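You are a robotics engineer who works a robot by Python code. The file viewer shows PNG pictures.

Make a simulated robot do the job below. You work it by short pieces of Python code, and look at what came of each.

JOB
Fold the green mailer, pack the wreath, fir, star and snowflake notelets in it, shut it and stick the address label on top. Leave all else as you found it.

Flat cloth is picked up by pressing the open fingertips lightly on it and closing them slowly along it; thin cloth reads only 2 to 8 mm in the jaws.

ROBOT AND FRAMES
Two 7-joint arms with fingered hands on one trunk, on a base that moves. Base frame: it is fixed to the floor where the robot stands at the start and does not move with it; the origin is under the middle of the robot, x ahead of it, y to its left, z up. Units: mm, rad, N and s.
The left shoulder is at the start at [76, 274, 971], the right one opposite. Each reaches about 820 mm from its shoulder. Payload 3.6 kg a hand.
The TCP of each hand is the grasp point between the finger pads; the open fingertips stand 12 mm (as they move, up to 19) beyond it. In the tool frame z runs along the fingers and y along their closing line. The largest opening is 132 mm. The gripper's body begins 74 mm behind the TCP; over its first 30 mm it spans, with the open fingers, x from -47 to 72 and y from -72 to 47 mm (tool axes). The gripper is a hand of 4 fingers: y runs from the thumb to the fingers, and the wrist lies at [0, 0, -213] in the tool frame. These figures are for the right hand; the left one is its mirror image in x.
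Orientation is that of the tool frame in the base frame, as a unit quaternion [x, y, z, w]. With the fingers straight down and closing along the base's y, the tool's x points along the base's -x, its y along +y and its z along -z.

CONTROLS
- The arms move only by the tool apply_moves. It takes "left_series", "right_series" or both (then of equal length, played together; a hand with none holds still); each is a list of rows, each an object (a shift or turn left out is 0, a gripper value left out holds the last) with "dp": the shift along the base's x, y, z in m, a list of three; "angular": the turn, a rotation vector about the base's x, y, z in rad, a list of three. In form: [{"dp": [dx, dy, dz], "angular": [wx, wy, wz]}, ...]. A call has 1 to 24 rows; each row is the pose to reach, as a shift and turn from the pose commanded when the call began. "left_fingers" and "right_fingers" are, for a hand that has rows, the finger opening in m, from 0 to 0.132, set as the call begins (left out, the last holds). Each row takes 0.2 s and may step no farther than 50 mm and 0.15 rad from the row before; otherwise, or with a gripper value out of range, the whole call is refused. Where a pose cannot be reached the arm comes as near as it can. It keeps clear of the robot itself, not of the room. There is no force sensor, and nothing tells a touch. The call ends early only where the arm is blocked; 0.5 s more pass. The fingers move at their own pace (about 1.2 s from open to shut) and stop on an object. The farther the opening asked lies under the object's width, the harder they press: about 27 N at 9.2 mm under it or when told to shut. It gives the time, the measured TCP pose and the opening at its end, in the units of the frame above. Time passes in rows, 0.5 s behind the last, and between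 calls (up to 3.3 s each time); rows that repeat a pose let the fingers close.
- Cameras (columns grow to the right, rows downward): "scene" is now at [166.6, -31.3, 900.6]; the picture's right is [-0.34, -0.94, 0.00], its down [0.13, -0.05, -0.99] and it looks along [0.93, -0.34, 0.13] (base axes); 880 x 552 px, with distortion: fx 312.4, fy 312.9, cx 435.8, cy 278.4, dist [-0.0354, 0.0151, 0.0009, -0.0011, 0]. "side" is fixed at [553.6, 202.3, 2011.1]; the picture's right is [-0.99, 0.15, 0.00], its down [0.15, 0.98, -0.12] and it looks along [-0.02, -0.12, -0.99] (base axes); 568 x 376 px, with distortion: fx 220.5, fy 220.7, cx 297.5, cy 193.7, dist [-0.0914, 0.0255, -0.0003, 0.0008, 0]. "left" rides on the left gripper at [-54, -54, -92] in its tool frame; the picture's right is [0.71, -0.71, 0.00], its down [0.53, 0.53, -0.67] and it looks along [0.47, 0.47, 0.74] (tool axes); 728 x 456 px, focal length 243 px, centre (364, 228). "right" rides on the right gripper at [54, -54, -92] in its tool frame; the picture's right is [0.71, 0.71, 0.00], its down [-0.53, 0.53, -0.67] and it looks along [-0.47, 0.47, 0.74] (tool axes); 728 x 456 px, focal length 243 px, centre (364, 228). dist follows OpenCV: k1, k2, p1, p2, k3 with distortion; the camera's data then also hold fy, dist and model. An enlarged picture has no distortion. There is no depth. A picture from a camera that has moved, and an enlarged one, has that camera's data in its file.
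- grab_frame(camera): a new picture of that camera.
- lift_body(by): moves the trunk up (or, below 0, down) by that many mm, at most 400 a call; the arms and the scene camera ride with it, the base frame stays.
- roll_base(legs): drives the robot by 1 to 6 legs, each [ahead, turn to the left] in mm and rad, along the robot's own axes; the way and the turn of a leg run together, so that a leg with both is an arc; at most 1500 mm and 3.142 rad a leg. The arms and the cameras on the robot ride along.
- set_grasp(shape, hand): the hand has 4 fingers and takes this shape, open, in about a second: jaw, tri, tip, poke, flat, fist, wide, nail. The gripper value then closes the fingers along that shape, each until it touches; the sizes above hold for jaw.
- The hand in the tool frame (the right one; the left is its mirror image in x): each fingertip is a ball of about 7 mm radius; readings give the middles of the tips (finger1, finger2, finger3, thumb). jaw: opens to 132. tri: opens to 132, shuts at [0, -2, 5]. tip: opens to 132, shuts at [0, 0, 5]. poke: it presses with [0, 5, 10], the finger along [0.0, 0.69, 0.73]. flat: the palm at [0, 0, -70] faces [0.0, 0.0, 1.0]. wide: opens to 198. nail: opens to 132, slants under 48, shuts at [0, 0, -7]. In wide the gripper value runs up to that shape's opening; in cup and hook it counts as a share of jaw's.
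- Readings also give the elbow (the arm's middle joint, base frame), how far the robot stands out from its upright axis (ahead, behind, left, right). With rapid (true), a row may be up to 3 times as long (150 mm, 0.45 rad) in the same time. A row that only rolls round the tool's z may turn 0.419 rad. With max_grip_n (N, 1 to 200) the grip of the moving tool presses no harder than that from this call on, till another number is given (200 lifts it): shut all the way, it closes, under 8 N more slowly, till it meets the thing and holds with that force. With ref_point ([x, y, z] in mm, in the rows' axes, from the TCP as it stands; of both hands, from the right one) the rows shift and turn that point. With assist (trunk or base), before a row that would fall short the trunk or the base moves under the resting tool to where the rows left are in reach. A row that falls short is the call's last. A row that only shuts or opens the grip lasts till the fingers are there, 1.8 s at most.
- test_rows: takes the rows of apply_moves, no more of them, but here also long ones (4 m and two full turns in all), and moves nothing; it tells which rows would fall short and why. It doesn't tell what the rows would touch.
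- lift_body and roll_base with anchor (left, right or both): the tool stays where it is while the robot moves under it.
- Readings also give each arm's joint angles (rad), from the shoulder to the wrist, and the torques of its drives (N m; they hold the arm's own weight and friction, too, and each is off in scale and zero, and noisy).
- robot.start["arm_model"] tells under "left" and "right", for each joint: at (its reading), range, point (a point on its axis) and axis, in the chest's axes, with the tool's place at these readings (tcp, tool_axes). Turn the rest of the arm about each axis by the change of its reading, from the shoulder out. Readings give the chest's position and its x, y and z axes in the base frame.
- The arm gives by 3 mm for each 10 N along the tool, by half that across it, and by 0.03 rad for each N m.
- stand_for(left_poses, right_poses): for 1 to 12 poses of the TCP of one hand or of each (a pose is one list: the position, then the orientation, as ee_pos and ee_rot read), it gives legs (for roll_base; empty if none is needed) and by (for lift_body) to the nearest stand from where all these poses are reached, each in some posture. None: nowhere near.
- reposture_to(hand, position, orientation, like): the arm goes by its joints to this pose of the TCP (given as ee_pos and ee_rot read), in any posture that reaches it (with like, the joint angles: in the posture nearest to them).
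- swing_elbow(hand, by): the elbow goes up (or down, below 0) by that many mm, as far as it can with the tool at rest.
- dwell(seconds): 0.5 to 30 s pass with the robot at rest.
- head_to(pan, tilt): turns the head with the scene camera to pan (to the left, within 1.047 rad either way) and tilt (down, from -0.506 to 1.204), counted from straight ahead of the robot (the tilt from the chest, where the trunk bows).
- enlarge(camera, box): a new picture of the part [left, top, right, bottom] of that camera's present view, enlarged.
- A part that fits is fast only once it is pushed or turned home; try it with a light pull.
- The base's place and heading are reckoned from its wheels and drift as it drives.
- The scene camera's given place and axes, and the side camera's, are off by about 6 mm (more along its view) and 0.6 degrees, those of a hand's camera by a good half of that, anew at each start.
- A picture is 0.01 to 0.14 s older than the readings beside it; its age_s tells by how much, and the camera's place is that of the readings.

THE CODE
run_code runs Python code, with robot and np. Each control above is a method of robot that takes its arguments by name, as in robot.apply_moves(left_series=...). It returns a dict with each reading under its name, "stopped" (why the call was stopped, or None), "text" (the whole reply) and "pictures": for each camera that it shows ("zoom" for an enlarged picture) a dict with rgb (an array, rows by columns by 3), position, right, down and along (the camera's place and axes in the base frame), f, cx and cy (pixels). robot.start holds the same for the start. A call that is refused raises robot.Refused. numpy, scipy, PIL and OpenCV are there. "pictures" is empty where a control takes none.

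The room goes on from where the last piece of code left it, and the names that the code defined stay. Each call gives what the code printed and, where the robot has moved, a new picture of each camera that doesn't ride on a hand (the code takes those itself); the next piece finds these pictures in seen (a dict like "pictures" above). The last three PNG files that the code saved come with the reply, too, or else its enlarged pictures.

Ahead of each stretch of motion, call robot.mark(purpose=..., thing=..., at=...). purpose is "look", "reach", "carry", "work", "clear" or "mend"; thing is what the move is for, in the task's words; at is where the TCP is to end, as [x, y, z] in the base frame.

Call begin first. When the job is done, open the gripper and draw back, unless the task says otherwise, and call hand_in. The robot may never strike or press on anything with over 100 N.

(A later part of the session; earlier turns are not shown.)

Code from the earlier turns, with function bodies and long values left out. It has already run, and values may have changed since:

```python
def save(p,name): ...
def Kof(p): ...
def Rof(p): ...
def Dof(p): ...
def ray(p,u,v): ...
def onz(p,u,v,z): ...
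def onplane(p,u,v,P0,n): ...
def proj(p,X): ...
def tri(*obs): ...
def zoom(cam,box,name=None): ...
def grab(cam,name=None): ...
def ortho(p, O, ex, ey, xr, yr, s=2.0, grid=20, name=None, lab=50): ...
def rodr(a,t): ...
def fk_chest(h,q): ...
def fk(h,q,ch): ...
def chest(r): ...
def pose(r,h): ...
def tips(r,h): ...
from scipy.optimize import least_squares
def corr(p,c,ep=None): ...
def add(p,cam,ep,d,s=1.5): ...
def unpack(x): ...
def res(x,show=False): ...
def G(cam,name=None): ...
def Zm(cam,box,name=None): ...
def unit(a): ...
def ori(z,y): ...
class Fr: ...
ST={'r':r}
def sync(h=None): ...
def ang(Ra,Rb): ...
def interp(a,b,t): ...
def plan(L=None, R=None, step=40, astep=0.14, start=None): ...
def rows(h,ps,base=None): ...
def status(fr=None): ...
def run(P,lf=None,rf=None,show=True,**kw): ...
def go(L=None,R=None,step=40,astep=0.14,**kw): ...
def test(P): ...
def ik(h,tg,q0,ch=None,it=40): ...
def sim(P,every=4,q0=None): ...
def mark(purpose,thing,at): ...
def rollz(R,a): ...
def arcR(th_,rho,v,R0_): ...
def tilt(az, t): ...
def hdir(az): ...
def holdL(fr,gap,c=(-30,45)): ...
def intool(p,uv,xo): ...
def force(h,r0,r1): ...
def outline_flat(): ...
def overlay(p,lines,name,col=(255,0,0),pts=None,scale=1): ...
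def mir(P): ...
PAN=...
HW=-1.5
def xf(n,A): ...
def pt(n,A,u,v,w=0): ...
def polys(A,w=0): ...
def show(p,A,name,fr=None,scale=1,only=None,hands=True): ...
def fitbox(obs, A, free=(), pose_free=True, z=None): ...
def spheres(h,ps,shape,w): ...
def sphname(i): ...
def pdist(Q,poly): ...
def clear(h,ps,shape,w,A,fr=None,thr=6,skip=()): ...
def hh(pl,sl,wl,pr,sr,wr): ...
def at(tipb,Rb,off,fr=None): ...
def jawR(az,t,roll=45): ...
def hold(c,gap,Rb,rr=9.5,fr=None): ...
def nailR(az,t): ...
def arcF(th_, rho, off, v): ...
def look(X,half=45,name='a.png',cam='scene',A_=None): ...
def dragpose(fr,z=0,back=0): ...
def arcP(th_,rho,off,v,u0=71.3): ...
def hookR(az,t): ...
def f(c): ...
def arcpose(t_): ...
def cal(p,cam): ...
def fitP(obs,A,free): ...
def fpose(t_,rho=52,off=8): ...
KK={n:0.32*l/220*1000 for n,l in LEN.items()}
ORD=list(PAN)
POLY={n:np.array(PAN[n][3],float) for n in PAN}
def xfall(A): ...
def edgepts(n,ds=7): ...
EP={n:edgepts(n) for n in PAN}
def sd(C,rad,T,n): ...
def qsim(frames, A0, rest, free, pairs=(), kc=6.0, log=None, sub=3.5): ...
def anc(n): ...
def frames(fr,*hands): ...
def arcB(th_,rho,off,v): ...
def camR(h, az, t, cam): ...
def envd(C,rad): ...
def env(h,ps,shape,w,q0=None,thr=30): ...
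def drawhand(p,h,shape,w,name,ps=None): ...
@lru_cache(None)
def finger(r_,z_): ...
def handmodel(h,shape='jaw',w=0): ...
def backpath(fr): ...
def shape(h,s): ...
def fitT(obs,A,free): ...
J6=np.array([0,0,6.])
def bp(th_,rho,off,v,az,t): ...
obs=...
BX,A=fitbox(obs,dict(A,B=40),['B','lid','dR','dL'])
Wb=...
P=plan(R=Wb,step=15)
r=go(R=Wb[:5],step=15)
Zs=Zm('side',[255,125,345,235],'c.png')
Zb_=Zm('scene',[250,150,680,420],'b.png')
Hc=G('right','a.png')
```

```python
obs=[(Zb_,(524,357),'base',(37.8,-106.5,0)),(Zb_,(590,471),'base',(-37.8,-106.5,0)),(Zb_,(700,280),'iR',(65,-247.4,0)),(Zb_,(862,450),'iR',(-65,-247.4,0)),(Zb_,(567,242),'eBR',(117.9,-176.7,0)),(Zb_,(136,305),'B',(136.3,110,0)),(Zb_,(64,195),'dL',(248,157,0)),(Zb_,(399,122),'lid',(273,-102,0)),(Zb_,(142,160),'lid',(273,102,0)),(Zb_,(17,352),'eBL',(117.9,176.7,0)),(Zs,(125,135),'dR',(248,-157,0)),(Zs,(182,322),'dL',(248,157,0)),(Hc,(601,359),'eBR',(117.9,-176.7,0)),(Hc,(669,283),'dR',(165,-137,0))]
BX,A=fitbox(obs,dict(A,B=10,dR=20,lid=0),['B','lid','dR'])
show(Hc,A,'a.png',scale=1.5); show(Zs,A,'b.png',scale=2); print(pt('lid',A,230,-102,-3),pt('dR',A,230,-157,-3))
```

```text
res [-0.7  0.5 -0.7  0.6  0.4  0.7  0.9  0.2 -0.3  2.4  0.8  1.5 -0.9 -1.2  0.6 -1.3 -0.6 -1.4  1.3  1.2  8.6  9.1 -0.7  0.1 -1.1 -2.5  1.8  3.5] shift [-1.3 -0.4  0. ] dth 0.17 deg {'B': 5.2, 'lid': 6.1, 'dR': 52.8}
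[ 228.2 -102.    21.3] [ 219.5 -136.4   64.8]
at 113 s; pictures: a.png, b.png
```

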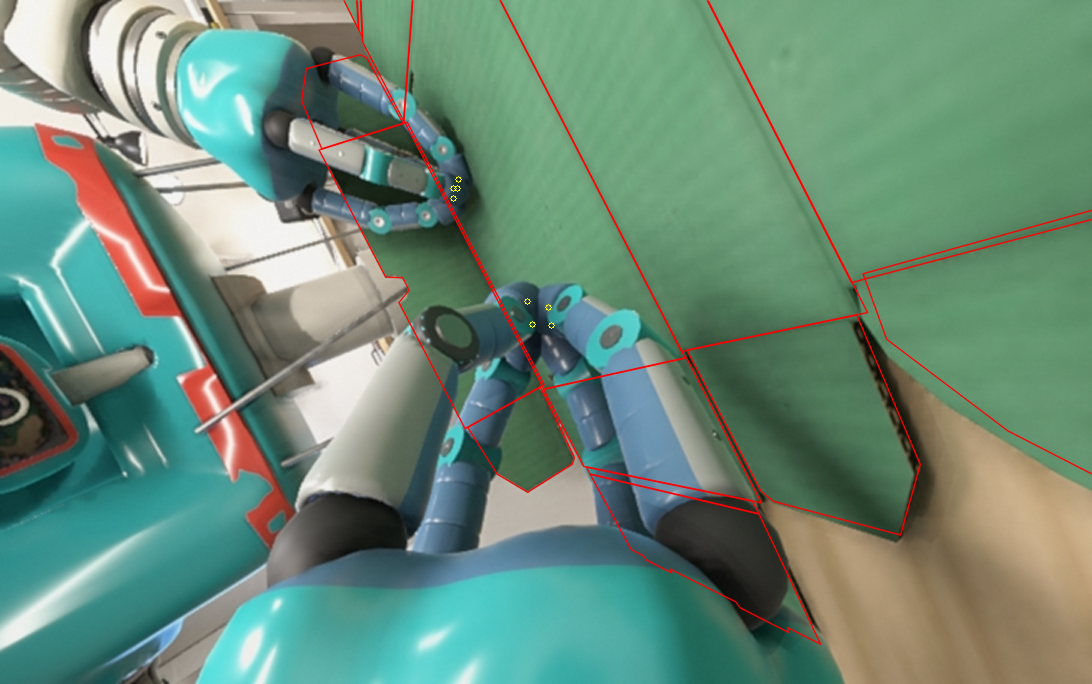

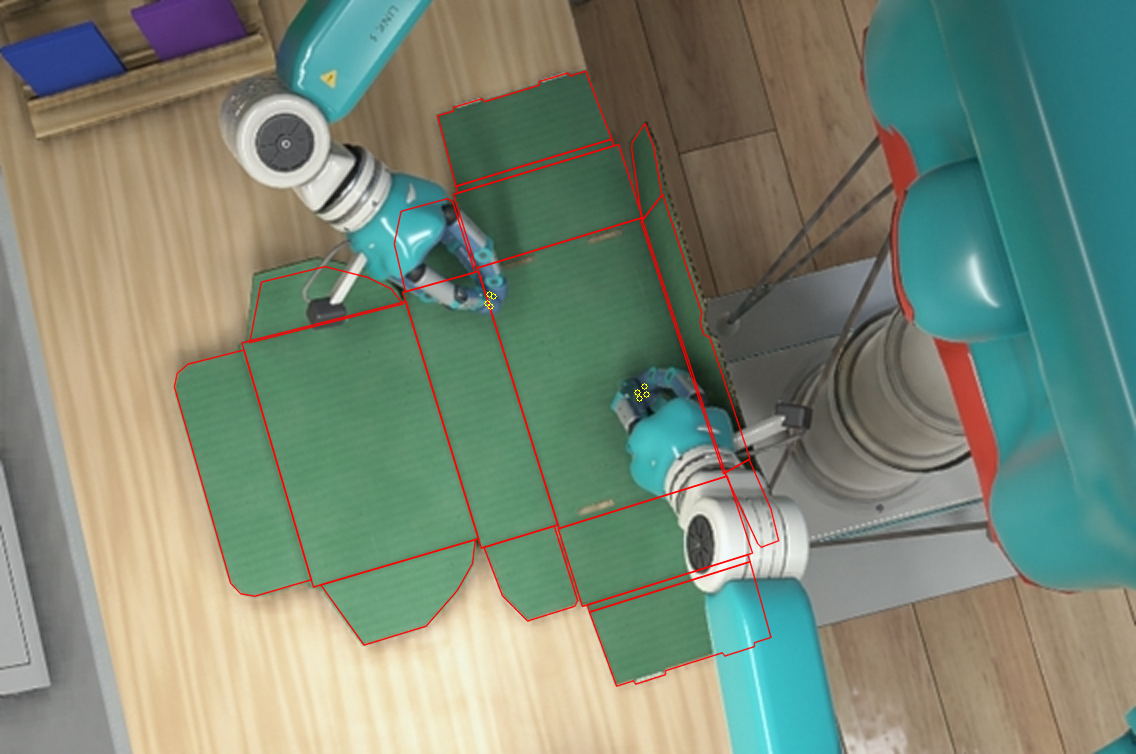

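```python
A['dR']=41
def area_c(P):
    x,y=P[:,0],P[:,1]; x2,y2=np.roll(x,-1),np.roll(y,-1); c=x*y2-x2*y; a=c.sum()/2; return abs(a),np.array([((x+x2)*c).sum()/(6*a),((y+y2)*c).sum()/(6*a),HW])
WGT={n:area_c(POLY[n]) for n in PAN}; RHO=0.6e-6*9.81
def qsim(frames,A0,rest,free,pairs=(),kc=6.,log=None,sub=3.5):
    A=dict(A0); rest=dict(rest); hist=[]; prev=frames[0][0]; rad=frames[0][1]
    mov=[n for n in ORD if n in free or any(a in free for a in anc(n))]; kk=np.array([KK[n] for n in free])
    def grav(A):
        def U(a): T=xfall(a); return sum(WGT[n][0]*RHO*(T[n][0]@WGT[n][1]+T[n][1])[2] for n in mov)
        u0=U(A); return np.array([(U(dict(A,**{n:A.get(n,0)+0.1}))-u0)/np.radians(0.1) for n in free])
    for fi,(C1,rad) in enumerate(frames):
        ns=max(1,int(np.ceil(np.abs(C1-prev).max()/sub)))
        for j in range(ns):
            C=prev+(C1-prev)*(j+1)/ns; sag=np.degrees(grav(A)/kk)
            def f(x):
                a=dict(A); a.update(zip(free,x)); T=xfall(a)
                o=[np.sqrt(kk)*np.radians(x+sag-[rest.get(n,0) for n in free]),np.radians(x-x0)*3]
                for n in mov: o.append(np.sqrt(kc)*np.minimum(sd(C,rad,T,n),0)); o.append(np.sqrt(kc/4)*np.minimum((EP[n]@T[n][0].T+T[n][1])[:,2]+1.6,0))
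                for n,m in pairs: P=EP[n]@T[n][0].T+T[n][1]; o.append(np.sqrt(kc/2)*np.minimum(sd(P,np.full(len(P),1.3),T,m),0))
                return np.concatenate(o)
            x0=np.array([A.get(n,0) for n in free],float)
            for it in range(8):
                xs=np.array([A.get(n,0) for n in free],float); s=least_squares(f,xs,bounds=(xs-1.2,xs+1.2),max_nfev=5); A.update(zip(free,s.x))
                for n in free:
                    if abs(A[n])>2*abs(rest.get(n,0))+8 and A[n]*rest.get(n,0)>=0: rest[n]=(A[n]-8*np.sign(A[n]))/2
                    elif A[n]*rest.get(n,0)<0 and abs(A[n]-rest[n])>abs(rest[n])+8: rest[n]=0.
                if np.abs(s.x-xs).max()<1.0: break
        prev=C1; T=xfall(A); con=[]
        for n in ORD:
            d=sd(C,rad,T,n); i=d.argmin()
            if d[i]<-0.02 and n!='base': con.append('%s:%s%s %.1f'%(n,'LR'[i//58] if len(C)>58 else '',sphname(i%58),-d[i]*kc))
        hist.append(dict(A))
        if log and (fi%log==0 or fi==len(frames)-1): print(fi,{n:int(round(A[n])) for n in free},con)
    return hist,rest
def sp(p,az,t): return at(p,camR('right',az,t,hdir(az+90)),J6)
Wi=[sp([218,-160,11],-118,55),sp([220,-125,12],-116,63),sp([220,-95,14],-114,68),sp([216,-74,19],-112,71),sp([200,-70,58],-102,74)]
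Wb=[bp(38,112,15,-72,-90,72),bp(54,78,15,-74,-78,66),bp(72,54,13,-76,-66,58),bp(92,50,13,-76,-55,55),bp(108,50,13,-72,-48,52),bp(124,50,13,-68,-44,50),bp(140,51,13,-66,-42,50)]
P=plan(R=Wi[1:]+Wb,step=15,start={'right':Wi[0]}); env('right',[Wi[0]]+P['right'],'jaw',0,thr=50)
hist,rs=qsim(frames(BX,('left',[pose(r,'left')],'jaw',0),('right',[Wi[0]]+P['right'],'jaw',0)),A,{'B':15,'F':76,'lid':10,'dR':42},['B','lid','dR','eBR','dL'],log=1)
```

```text
right ik err 0.2 joint margins [1.75, 0.88, 1.53, 0.89, 1.63, 0.44, 1.96] {'notelets': '16@13 wrist', 'rack': '40@5 wrist', 'table': '1@3 f19'}
0 {'B': 6, 'lid': 5, 'dR': 42, 'eBR': 0, 'dL': 0} []
1 {'B': 6, 'lid': 5, 'dR': 42, 'eBR': 0, 'dL': 0} []
2 {'B': 8, 'lid': 6, 'dR': 44, 'eBR': 0, 'dL': 0} ['dR:Rf35 0.1']
3 {'B': 11, 'lid': 8, 'dR': 46, 'eBR': 0, 'dL': 0} ['dR:Rf35 0.3']
4 {'B': 15, 'lid': 11, 'dR': 47, 'eBR': 0, 'dL': 0} ['dR:Rf35 0.7']
5 {'B': 20, 'lid': 13, 'dR': 43, 'eBR': 0, 'dL': 0} ['dR:Rf35 0.9']
6 {'B': 23, 'lid': 16, 'dR': 42, 'eBR': 0, 'dL': 0} ['lid:Rf34 0.5', 'dR:Rf34 0.5']
7 {'B': 27, 'lid': 17, 'dR': 42, 'eBR': 0, 'dL': 0} ['lid:Rf33 0.5', 'dR:Rf33 0.5']
8 {'B': 30, 'lid': 20, 'dR': 42, 'eBR': 0, 'dL': 0} ['lid:Rf33 0.7', 'dR:Rf33 0.7']
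9 {'B': 33, 'lid': 22, 'dR': 42, 'eBR': 0, 'dL': 0} ['lid:Rf33 0.8', 'dR:Rf33 0.9']
10 {'B': 36, 'lid': 24, 'dR': 42, 'eBR': 0, 'dL': 0} ['lid:Rf34 0.6', 'dR:Rf34 0.6']
11 {'B': 38, 'lid': 25, 'dR': 42, 'eBR': 0, 'dL': 0} ['lid:Rf34 0.7', 'dR:Rf34 0.7']
12 {'B': 41, 'lid': 26, 'dR': 42, 'eBR': 0, 'dL': 0} ['lid:Rf34 0.9', 'dR:Rf34 0.9']
13 {'B': 43, 'lid': 28, 'dR': 42, 'eBR': 0, 'dL': 0} ['lid:Rf35 0.9', 'dR:Rf35 0.9']
14 {'B': 50, 'lid': 26, 'dR': 42, 'eBR': 0, 'dL': 0} ['lid:Rf35 0.9', 'dR:Rf35 0.9']
15 {'B': 56, 'lid': 26, 'dR': 42, 'eBR': 0, 'dL': 0} ['lid:Rf35 1.0', 'dR:Rf35 1.0']
16 {'B': 62, 'lid': 26, 'dR': 42, 'eBR': 0, 'dL': 0} ['lid:Rf35 1.2', 'dR:Rf35 1.2']
17 {'B': 70, 'lid': 26, 'dR': 42, 'eBR': 0, 'dL': 0} ['lid:Rf35 1.4', 'dR:Rf35 1.4']
18 {'B': 82, 'lid': 17, 'dR': 42, 'eBR': 0, 'dL': 0} ['B:Rf38 0.5', 'lid:Rf37 2.1']
19 {'B': 89, 'lid': 13, 'dR': 42, 'eBR': 0, 'dL': 0} ['B:Rf38 1.4', 'lid:Rf38 2.3']
20 {'B': 96, 'lid': 13, 'dR': 42, 'eBR': 0, 'dL': 0} ['B:Rf39 2.3', 'lid:Rf39 2.1']
21 {'B': 108, 'lid': 9, 'dR': 42, 'eBR': 0, 'dL': -4} ['B:Rf310 3.5', 'lid:Rf39 1.0', 'dL:Lwrist 0.3']
22 {'B': 121, 'lid': -4, 'dR': 42, 'eBR': 0, 'dL': -19} ['B:Rf311 4.4', 'dL:Lwrist 1.0']
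23 {'B': 137, 'lid': -29, 'dR': 42, 'eBR': 0, 'dL': -15} ['B:Rf211 7.6', 'lid:Lb 1.3', 'dL:Lwrist 0.3']
at 113 s; pictures: none, as the robot has not moved
```

```python
Wt=[sp([135,-165,52],-90,50),sp([205,-172,24],-118,50),Wi[0]]
P=plan(R=Wt+Wi[1:4],step=[28,25,10,14,12,12]); env('right',P['right'],'jaw',0,thr=50); print([clear('right',p_,'jaw',0,A,thr=4,skip=['table']) for p_ in P['right']])
```

```text
right ik err 0.2 joint margins [1.75, 0.87, 1.57, 0.96, 1.58, 0.53, 2.01] {'notelets': '17@13 wrist', 'rack': '40@18 wrist', 'table': '1@15 f19'}
[[], [], [], [], [], [], [], [], [], [], [], [], [], ['dR:f36 2'], ['dR:f35 -7'], ['dR:f36 -8'], ['lid:f310 2', 'dR:f39 -8'], ['lid:f310 -7', 'dR:f310 -8'], ['lid:th10 -8', 'dR:th3 -9'], ['lid:f311 -8', 'dR:th2 -6'], ['lid:th11 -7', 'dR:f25 -5']]
at 113 s; pictures: none, as the robot has not moved
```

```python
import time, inspect
status()
print(A)
print(len(Wt), len(Wi), len(Wb))
for w in Wt+Wi+Wb:
    print(np.round(BX.inv(w[0]),1))
```

```text
L tcp [-26.1  32.4  13.1] err [ 0.9 -1.1 13.3] aerr 0.020 w 0.0 q [0.94, 0.61, -1.61, 1.98, -2.6, 0.61, -1.87] elb [ 282.6  399.2 1066.9]
   tau [1.54, 4.74, -5.37, -5.48, 0.93, 2.42, 0.3]
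R tcp [ 73.3 -76.2  52.8] err [ 0.8 -0.9 -1. ] aerr 0.004 w 0.0 q [0.91, 0.56, -1.03, 1.1, -1.15, 1.55, -1.05] elb [ 292.3 -387.  1066.9]
   tau [16.81, 4.31, 5.71, 1.51, 0.74, 0.1, -0.08]
t 110.0 chest [150.6, 4.1, 1212.2] stopped None
{'B': 5.2, 'lid': 6.1, 'F': np.float64(77.5), 'eFL': np.float64(-7.4), 'eFR': -10.2, 'eBR': np.float64(-0.5), 'dR': 41, 'dL': 0.1}
3 5 7
[ 135.  -169.6   55.9]
[ 202.8 -176.1   27.9]
[ 215.7 -164.3   14.4]
[ 215.7 -164.3   14.4]
[ 217.7 -129.8   14.7]
[ 217.7 -100.1   16.2]
[213.9 -79.3  21. ]
[198.8 -75.6  59.7]
[168.8 -77.7  57.5]
[130.4 -79.4  55.2]
[102.4 -80.6  49. ]
[ 85.4 -80.   52.4]
[ 71.4 -75.5  53.8]
[ 57.4 -71.2  51.1]
[ 44.  -69.1  45.1]
at 113 s; pictures: none, as the robot has not moved
```

```python
import dis
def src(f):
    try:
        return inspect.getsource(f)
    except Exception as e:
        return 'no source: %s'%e
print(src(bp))
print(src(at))
p=G('scene','s0.png')
print(BX.__dict__ if hasattr(BX,'__dict__') else BX)
print(type(P), len(P), P.keys() if isinstance(P,dict) else '')
show(p,A,'s1.png',scale=2)
```

```text
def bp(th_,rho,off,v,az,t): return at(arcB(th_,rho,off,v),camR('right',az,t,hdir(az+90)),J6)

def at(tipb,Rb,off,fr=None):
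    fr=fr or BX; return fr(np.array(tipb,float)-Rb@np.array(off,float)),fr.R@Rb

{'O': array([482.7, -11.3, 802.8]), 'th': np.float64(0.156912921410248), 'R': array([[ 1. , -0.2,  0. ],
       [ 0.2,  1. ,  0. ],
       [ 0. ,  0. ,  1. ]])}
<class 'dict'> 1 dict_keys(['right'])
at 115 s; pictures: s0.png, s1.png
```

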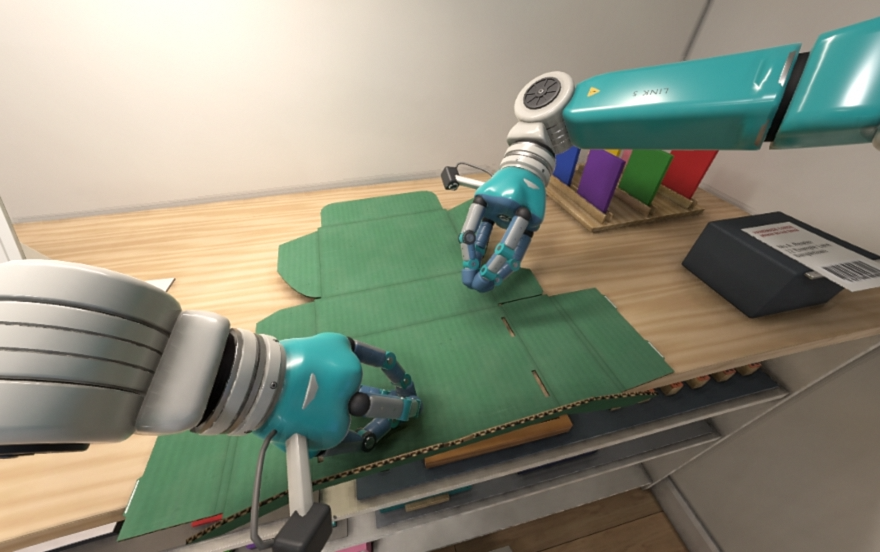

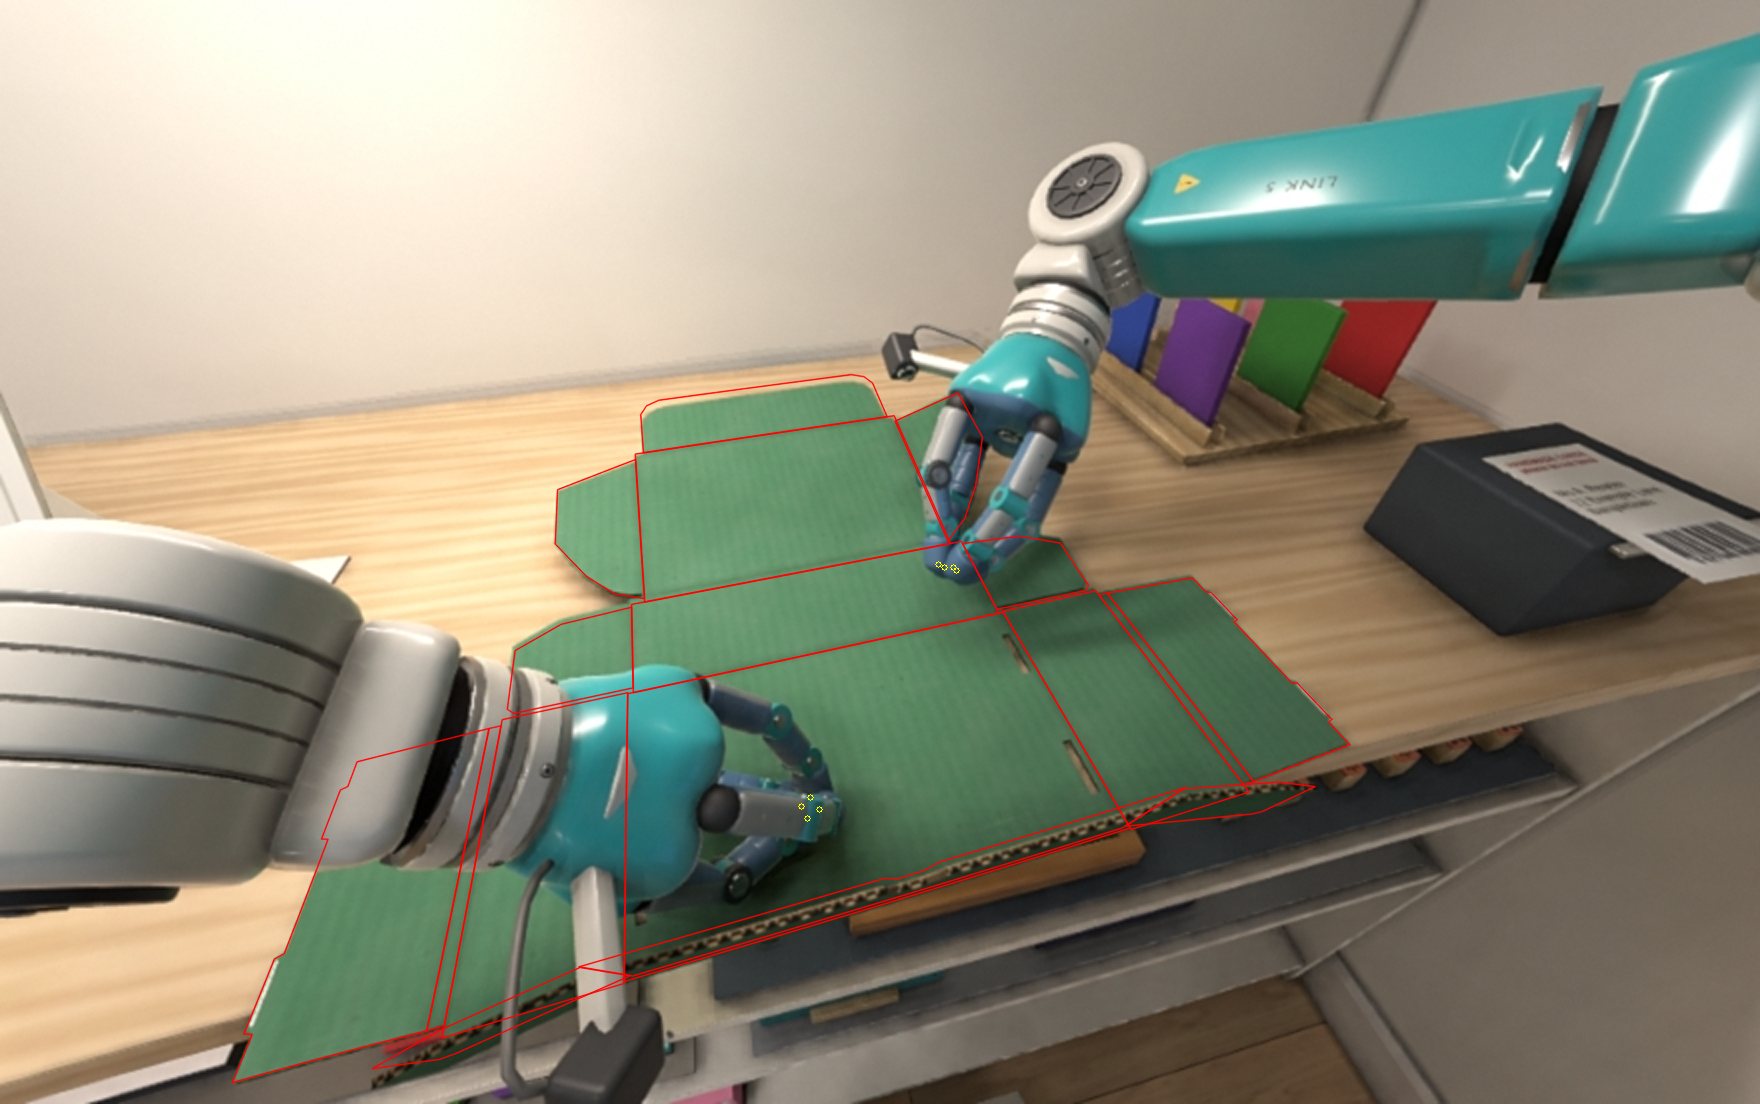

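```python
P=plan(R=Wt+Wi[1:4],step=[28,25,10,14,12,12])
print(len(P['right']))
r0=ST['r']
mark('work','back wall and lid of the mailer',Wi[3][0])
r=run(P)
print(force('right',r0,r))
p=G('scene','s0.png')
Z=look(BX([200,-60,20]),110,'z1.png')
pr=G('right','r0.png')
```

```text
21
L tcp [-26.   32.3  13.1] err [ 1.  -1.2 13.3] aerr 0.020 w 0.0 q [0.94, 0.61, -1.61, 1.98, -2.6, 0.61, -1.87] elb [ 282.6  399.2 1066.9]
   tau [1.22, 4.36, -5.37, -5.4, 0.89, 2.36, 0.27]
R tcp [213.4 -79.9  21.4] err [-0.5 -0.6  0.4] aerr 0.004 w 0.0 q [0.6, 0.48, -0.66, 0.99, -1.0, 0.84, -0.87] elb [ 226.5 -387.   992.3]
   tau [16.04, 2.56, 3.56, 3.37, 0.73, 0.11, -0.07]
t 119.8 chest [150.7, 3.8, 1212.2] stopped None
[-0.  -4.   1.9]
at 121 s; pictures: scene, side, s0.png, z1.png, r0.png
```

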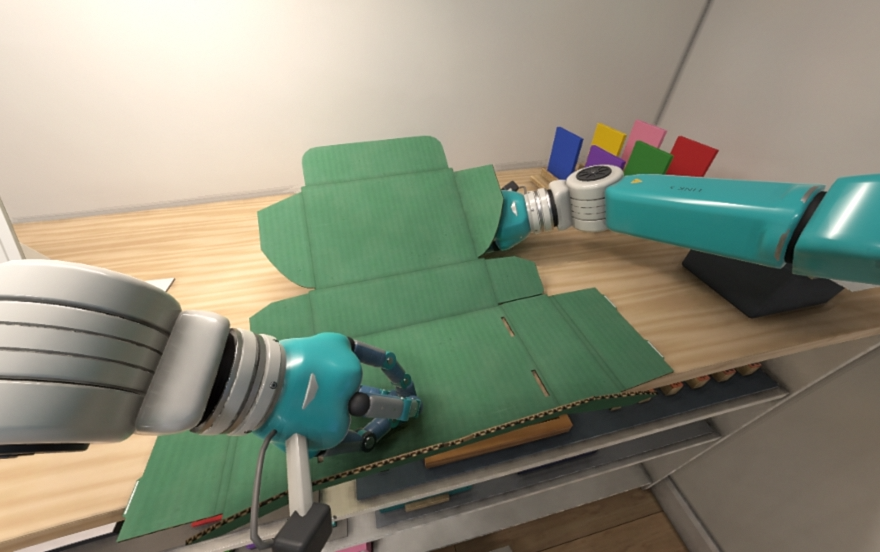

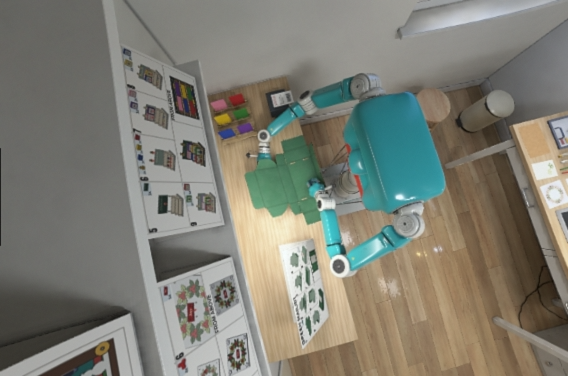

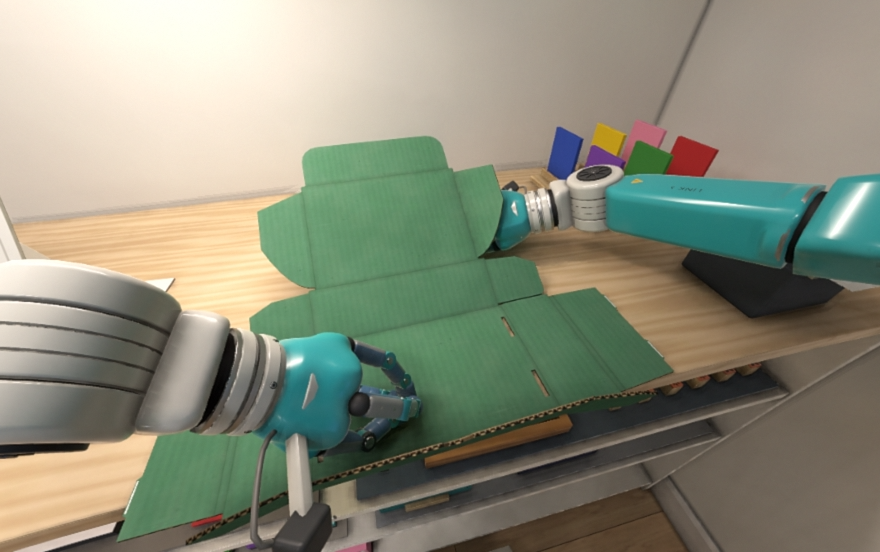

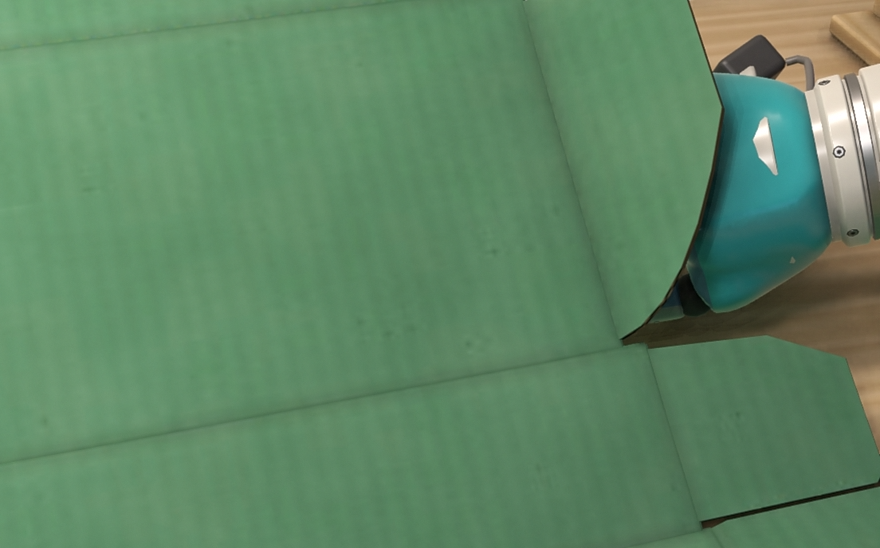

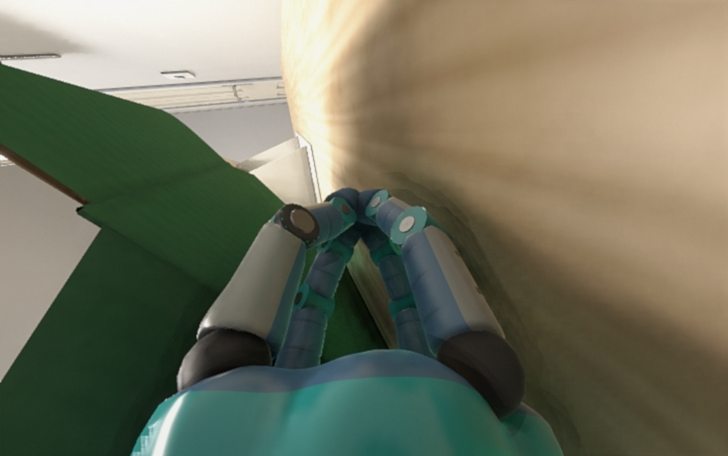

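```python
for w in [Wi[4]]+Wb:
    R=BX.R.T@w[1]; print(np.round(BX.inv(w[0]+w[1]@J6),1), np.round(R[:,2],2))
mark('work','back wall of the mailer',Wb[3][0])
r=go(R=[Wi[4]]+Wb[:4],step=15)
print(force('right',r0,r))
p=G('scene','s0.png')
pr=G('right','r0.png')
pl=G('left','l0.png')
```

```text
[200. -70.  58.] [ 0.2  0.9 -0.3]
[168.8 -72.   55.6] [-0.   0.9 -0.3]
[129.3 -74.   52.8] [-0.2  0.9 -0.4]
[100.4 -76.   45.8] [-0.3  0.8 -0.5]
[ 82.5 -76.   48.9] [-0.5  0.7 -0.6]
[ 68.2 -72.   50.1] [-0.5  0.6 -0.6]
[ 54.1 -68.   47.2] [-0.6  0.5 -0.6]
[ 40.6 -66.   41.2] [-0.6  0.5 -0.6]
L tcp [-26.1  32.2  13.1] err [ 0.9 -1.3 13.3] aerr 0.020 w 0.0 q [0.94, 0.61, -1.61, 1.98, -2.6, 0.61, -1.87] elb [ 282.6  399.2 1066.9]
   tau [1.41, 4.89, -5.33, -5.81, 0.93, 2.47, 0.26]
R tcp [ 86.4 -80.5  52.6] err [ 1.1 -0.5  0.2] aerr 0.003 w 0.0 q [0.86, 0.56, -0.94, 1.06, -1.15, 1.53, -1.02] elb [ 280.4 -393.2 1051.5]
   tau [16.87, 3.72, 4.26, 2.07, 0.93, 0.6, -0.18]
t 124.0 chest [151.0, 4.0, 1212.2] stopped None
[ 2.7 -0.3 -0.5]
at 125 s; pictures: scene, side, s0.png, r0.png, l0.png
```

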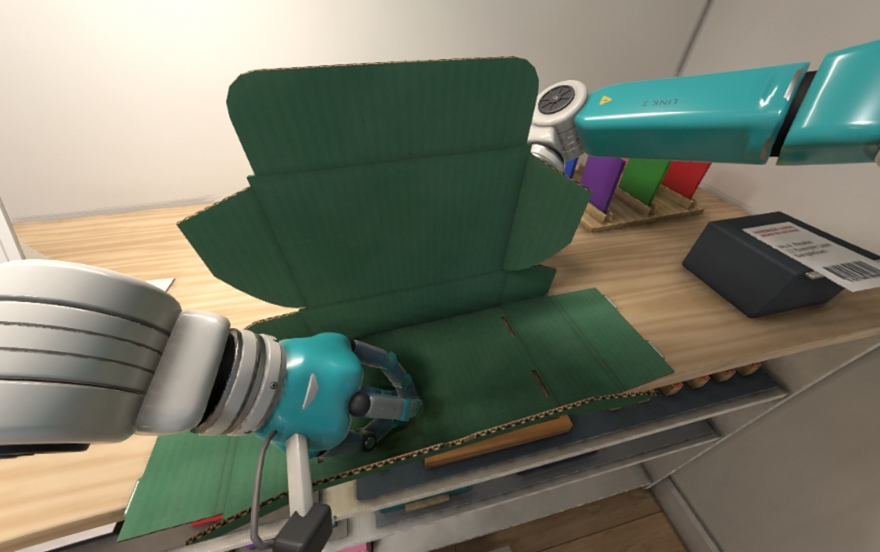

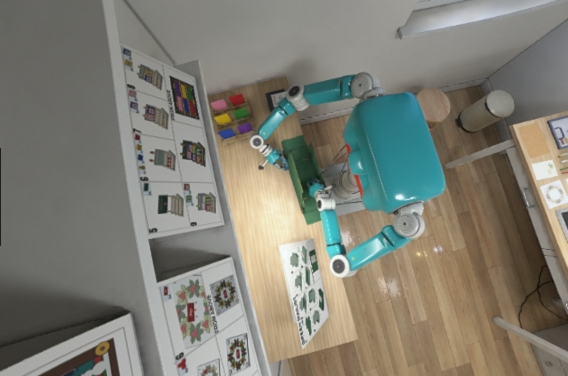

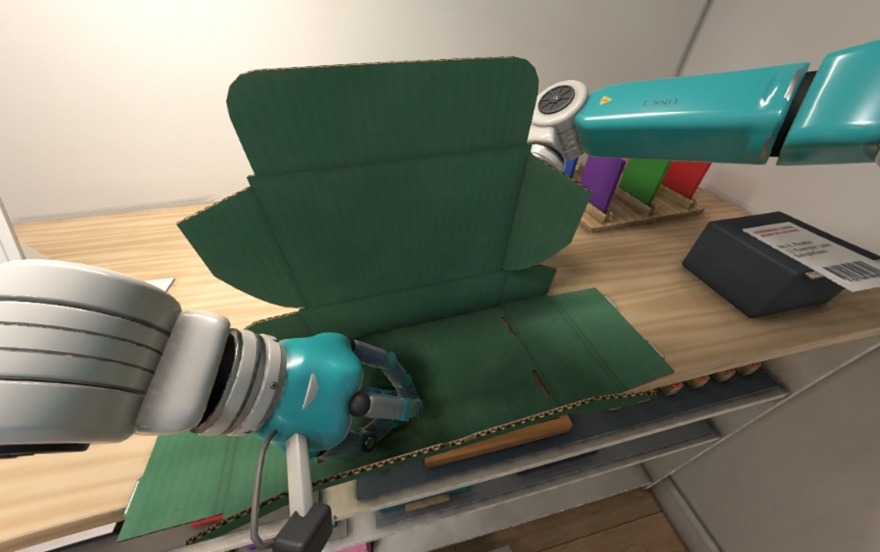

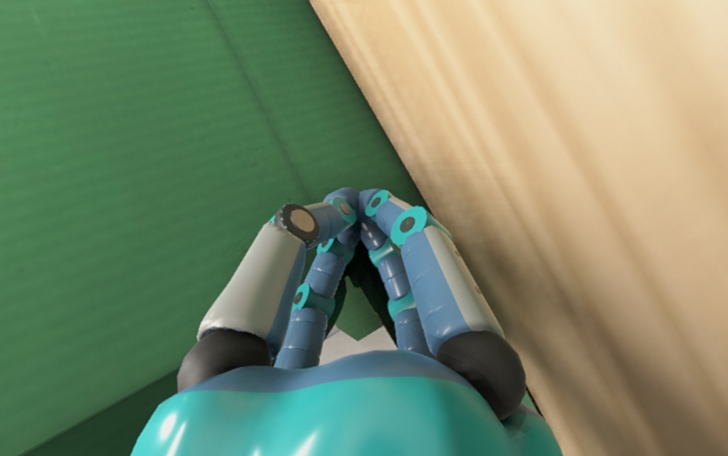

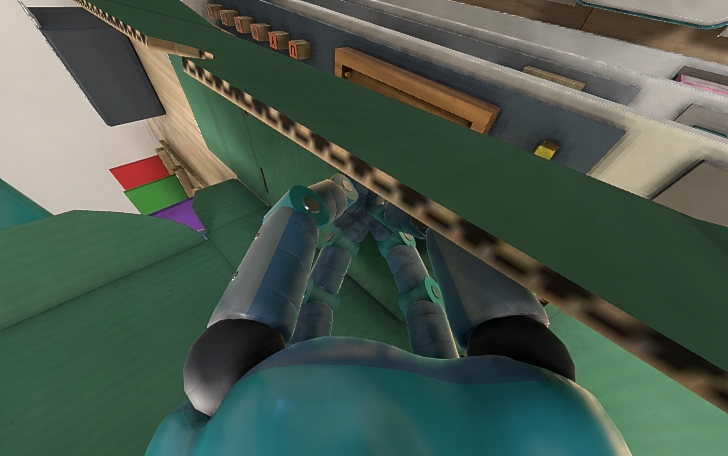

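```python
mark('work','back wall of the mailer',Wb[6][0])
r=go(R=Wb[4:7],step=10)
print(force('right',r0,r), force('left',r0,r))
p=G('scene','s0.png')
pr=G('right','r0.png')
pl=G('left','l0.png')
```

```text
L tcp [-27.2  32.3  14.6] err [-0.2 -1.2 14.8] aerr 0.019 w 0.0 q [0.94, 0.61, -1.61, 1.98, -2.6, 0.61, -1.87] elb [ 282.6  399.2 1066.9]
   tau [2.43, 5.49, -4.51, -6.53, 0.78, 2.64, 0.26]
R tcp [ 49.2 -72.3  49. ] err [ 5.2 -3.2  3.9] aerr 0.009 w 0.0 q [0.88, 0.56, -1.02, 1.2, -1.24, 1.57, -1.03] elb [ 287.7 -390.  1058.8]
   tau [9.72, 0.44, -0.06, 3.3, 1.28, 0.79, -0.05]
t 126.9 chest [151.8, 5.3, 1211.9] stopped None
[12.6 -5.7  9.1] [-2.5  0.2  0.1]
at 127 s; pictures: scene, side, s0.png, r0.png, l0.png
```

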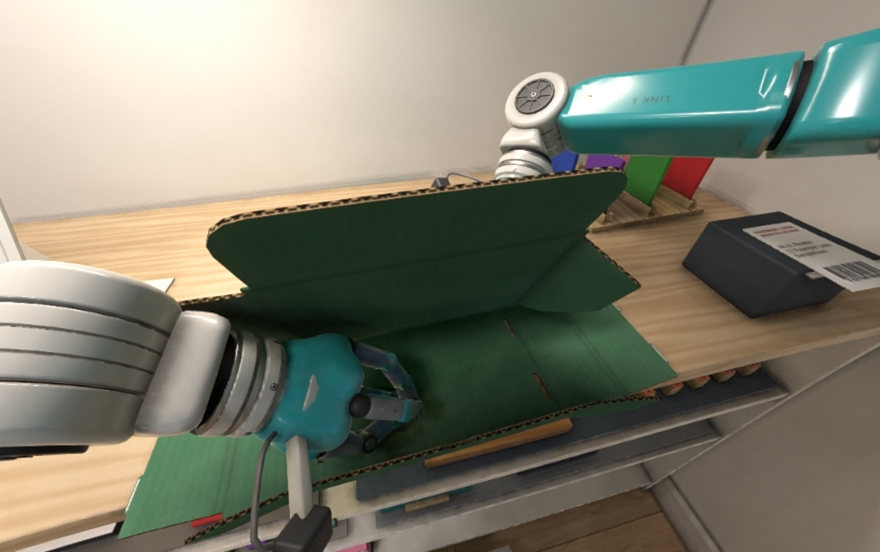

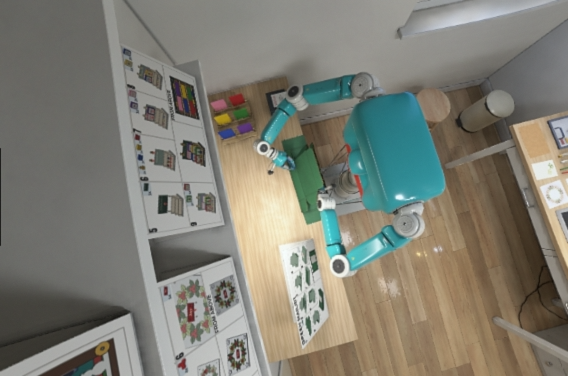

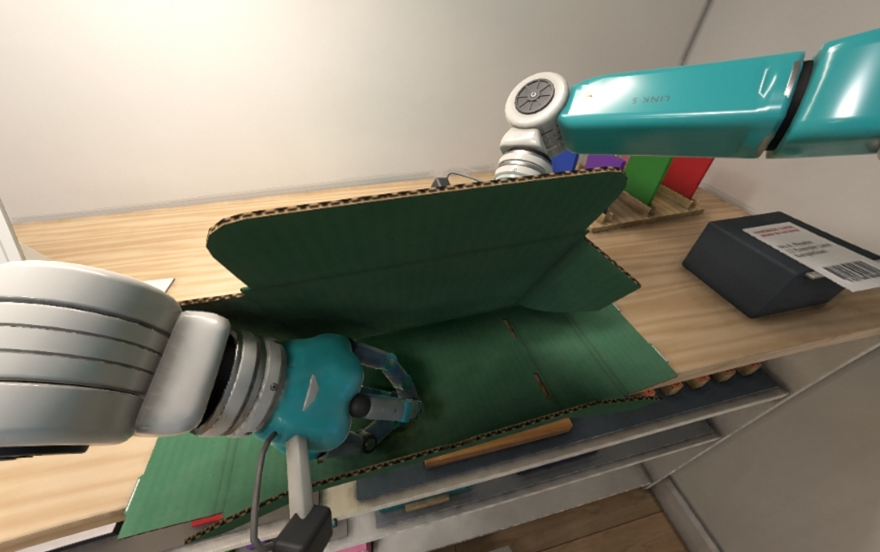

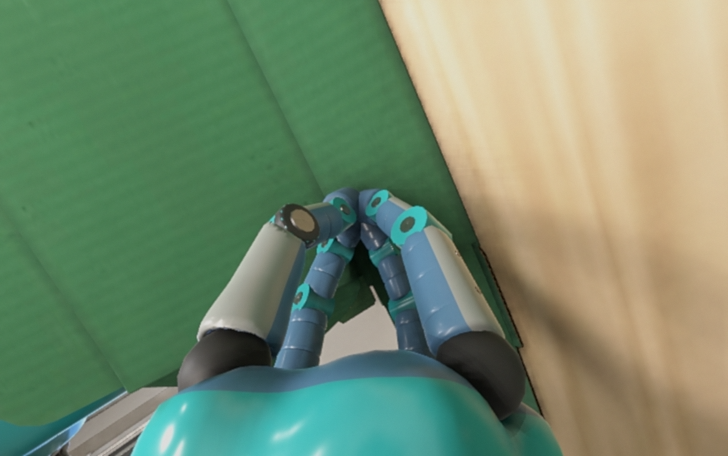

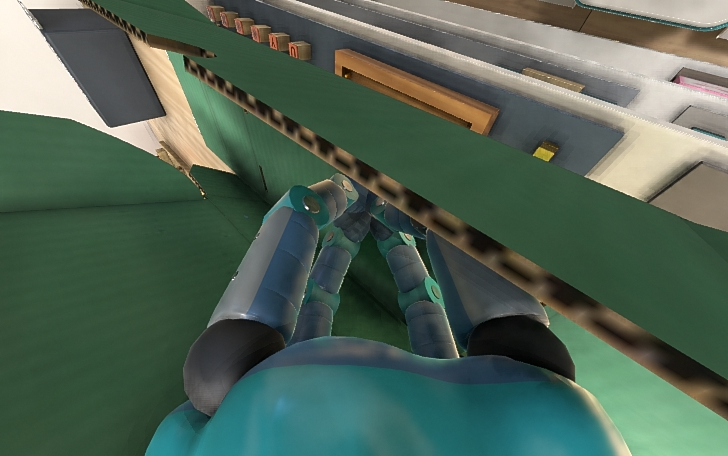

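```python
A2=dict(A,B=131,lid=-32,dR=38)
show(pr,A2,'r1.png',scale=2)
show(p,A2,'s1.png',scale=2)
print(clear('left',pose(r,'left'),'jaw',0,A2,thr=15))
print(clear('right',pose(r,'right'),'jaw',0,A2,thr=15))
```

```text
['base:th11 0', 'F:b 11', 'lid:b 15', 'eFL:b 11', 'dL:wrist 7', 'table:th11 3']
['B:f211 -0', 'lid:f39 2', 'eBR:f27 12', 'dR:f35 10']
at 127 s; pictures: r1.png, s1.png
```

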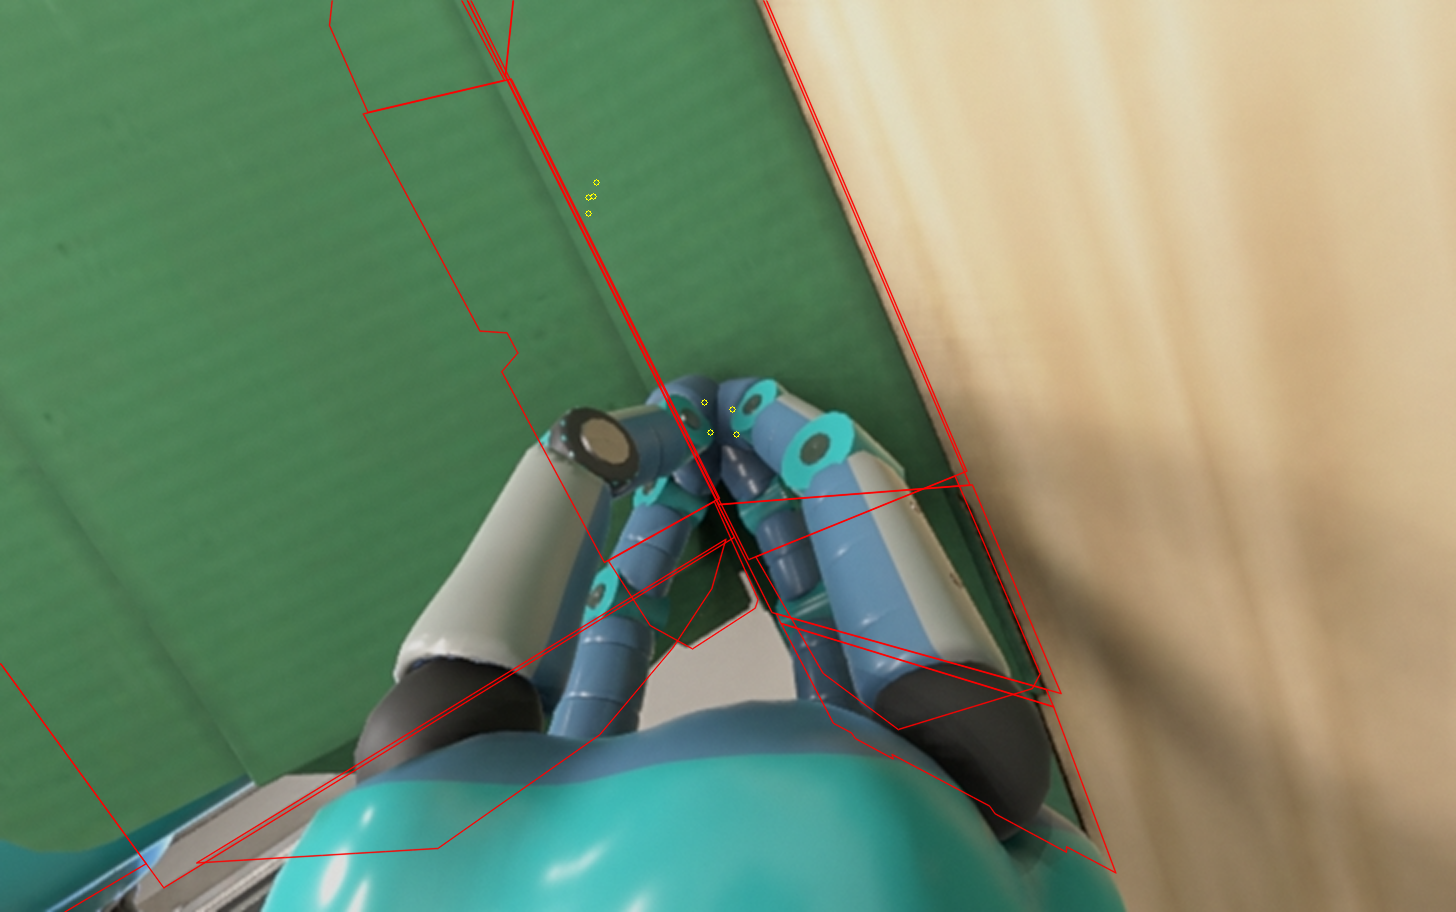

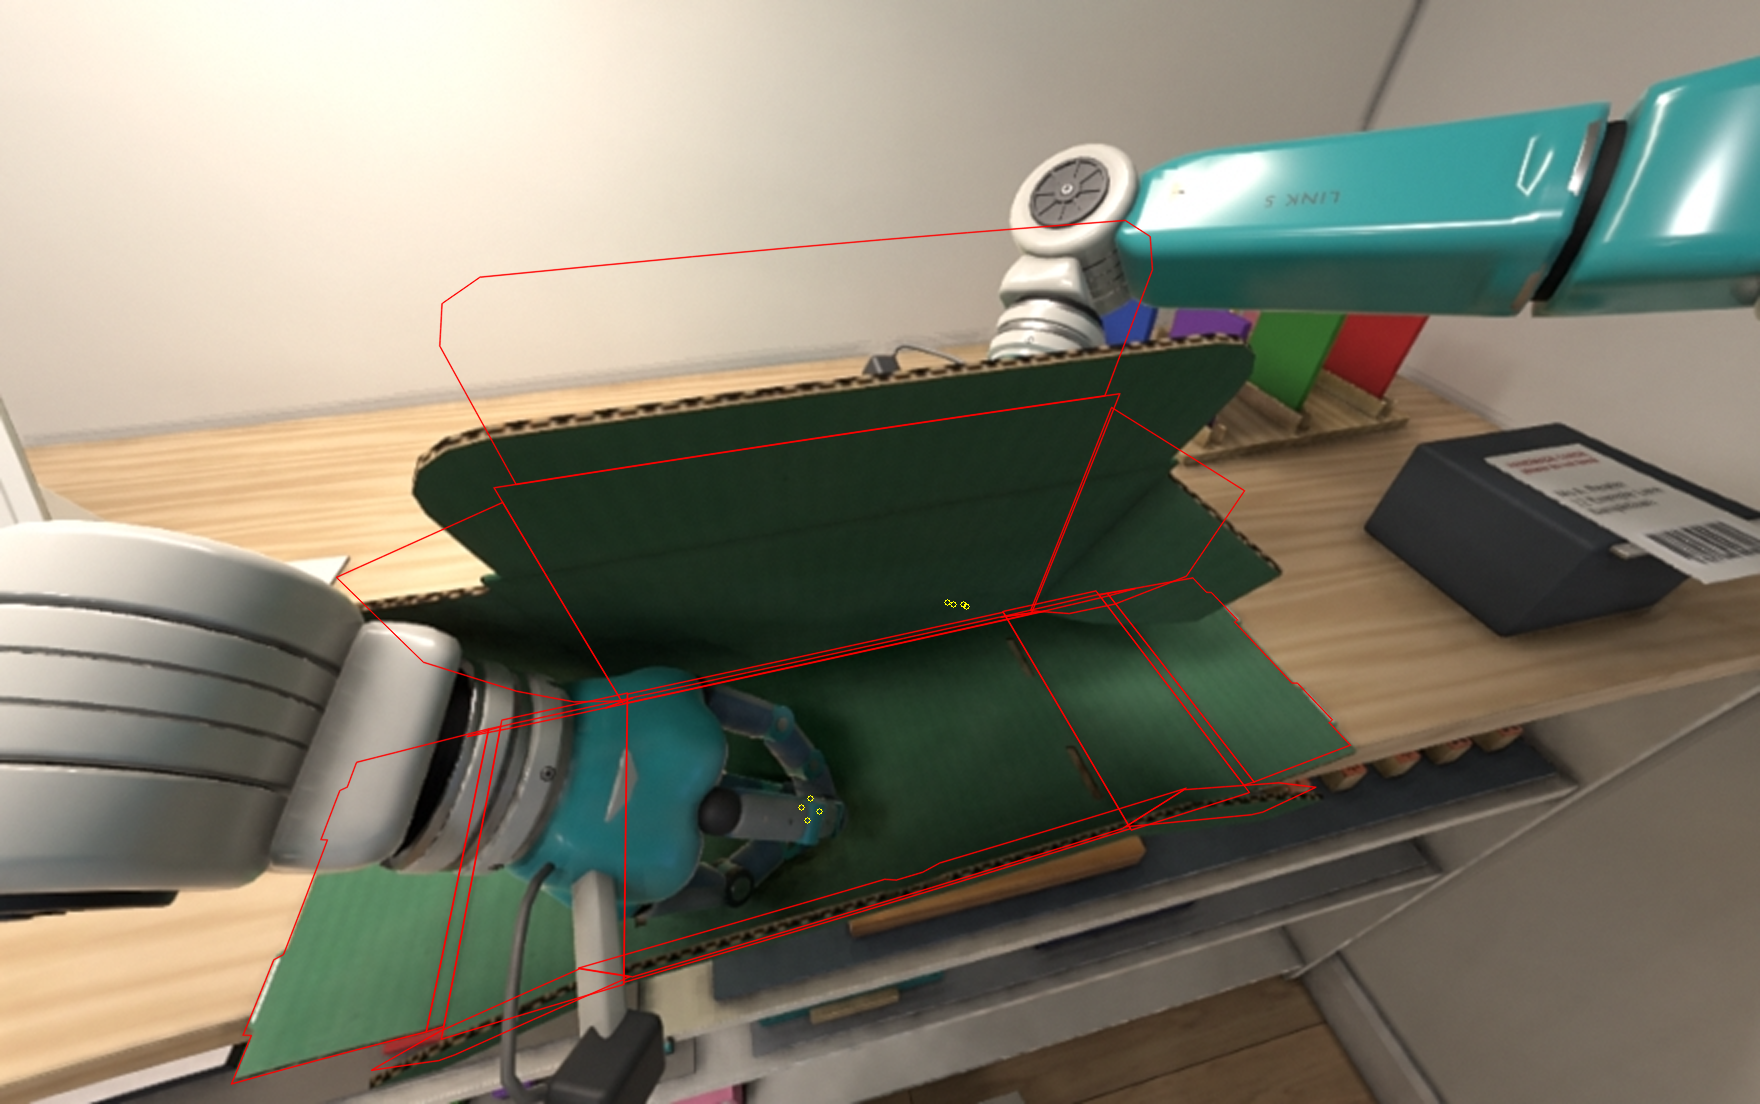

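```python
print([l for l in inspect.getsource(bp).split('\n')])
for w in Wb:
    tp=BX.inv(w[0]+w[1]@J6); R=BX.R.T@w[1]; z=R[:,2]
    print(np.round(tp,1),'az %.0f t %.0f'%(np.degrees(np.arctan2(-z[1],-z[0])),np.degrees(np.arccos(-z[2]))))
Wr=[Wb[5],Wb[4],Wb[3],bp(66,53,15,-84,-62,57),bp(48,52,17,-96,-66,58)]
for B_ in (50,58):
    print([clear('right',w,'jaw',0,dict(A,B=B_,lid=-12,dR=38),thr=6) for w in Wr[-2:]])
P=plan(R=Wr,step=12)
env('right',P['right'],'jaw',0)
```

```text
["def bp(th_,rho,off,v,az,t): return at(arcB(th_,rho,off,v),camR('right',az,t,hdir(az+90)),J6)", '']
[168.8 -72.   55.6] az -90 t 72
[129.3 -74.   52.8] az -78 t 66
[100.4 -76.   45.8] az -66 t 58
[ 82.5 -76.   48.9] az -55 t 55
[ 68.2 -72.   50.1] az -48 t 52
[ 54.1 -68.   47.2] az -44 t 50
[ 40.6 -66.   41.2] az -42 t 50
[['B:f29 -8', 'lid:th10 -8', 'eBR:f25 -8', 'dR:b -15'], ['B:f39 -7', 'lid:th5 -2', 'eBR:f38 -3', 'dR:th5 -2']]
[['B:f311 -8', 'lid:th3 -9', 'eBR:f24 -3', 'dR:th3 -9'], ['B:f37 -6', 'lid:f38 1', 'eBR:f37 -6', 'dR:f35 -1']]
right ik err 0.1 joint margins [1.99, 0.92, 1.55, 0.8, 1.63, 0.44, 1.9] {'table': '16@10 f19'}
at 127 s; pictures: none, as the robot has not moved
```

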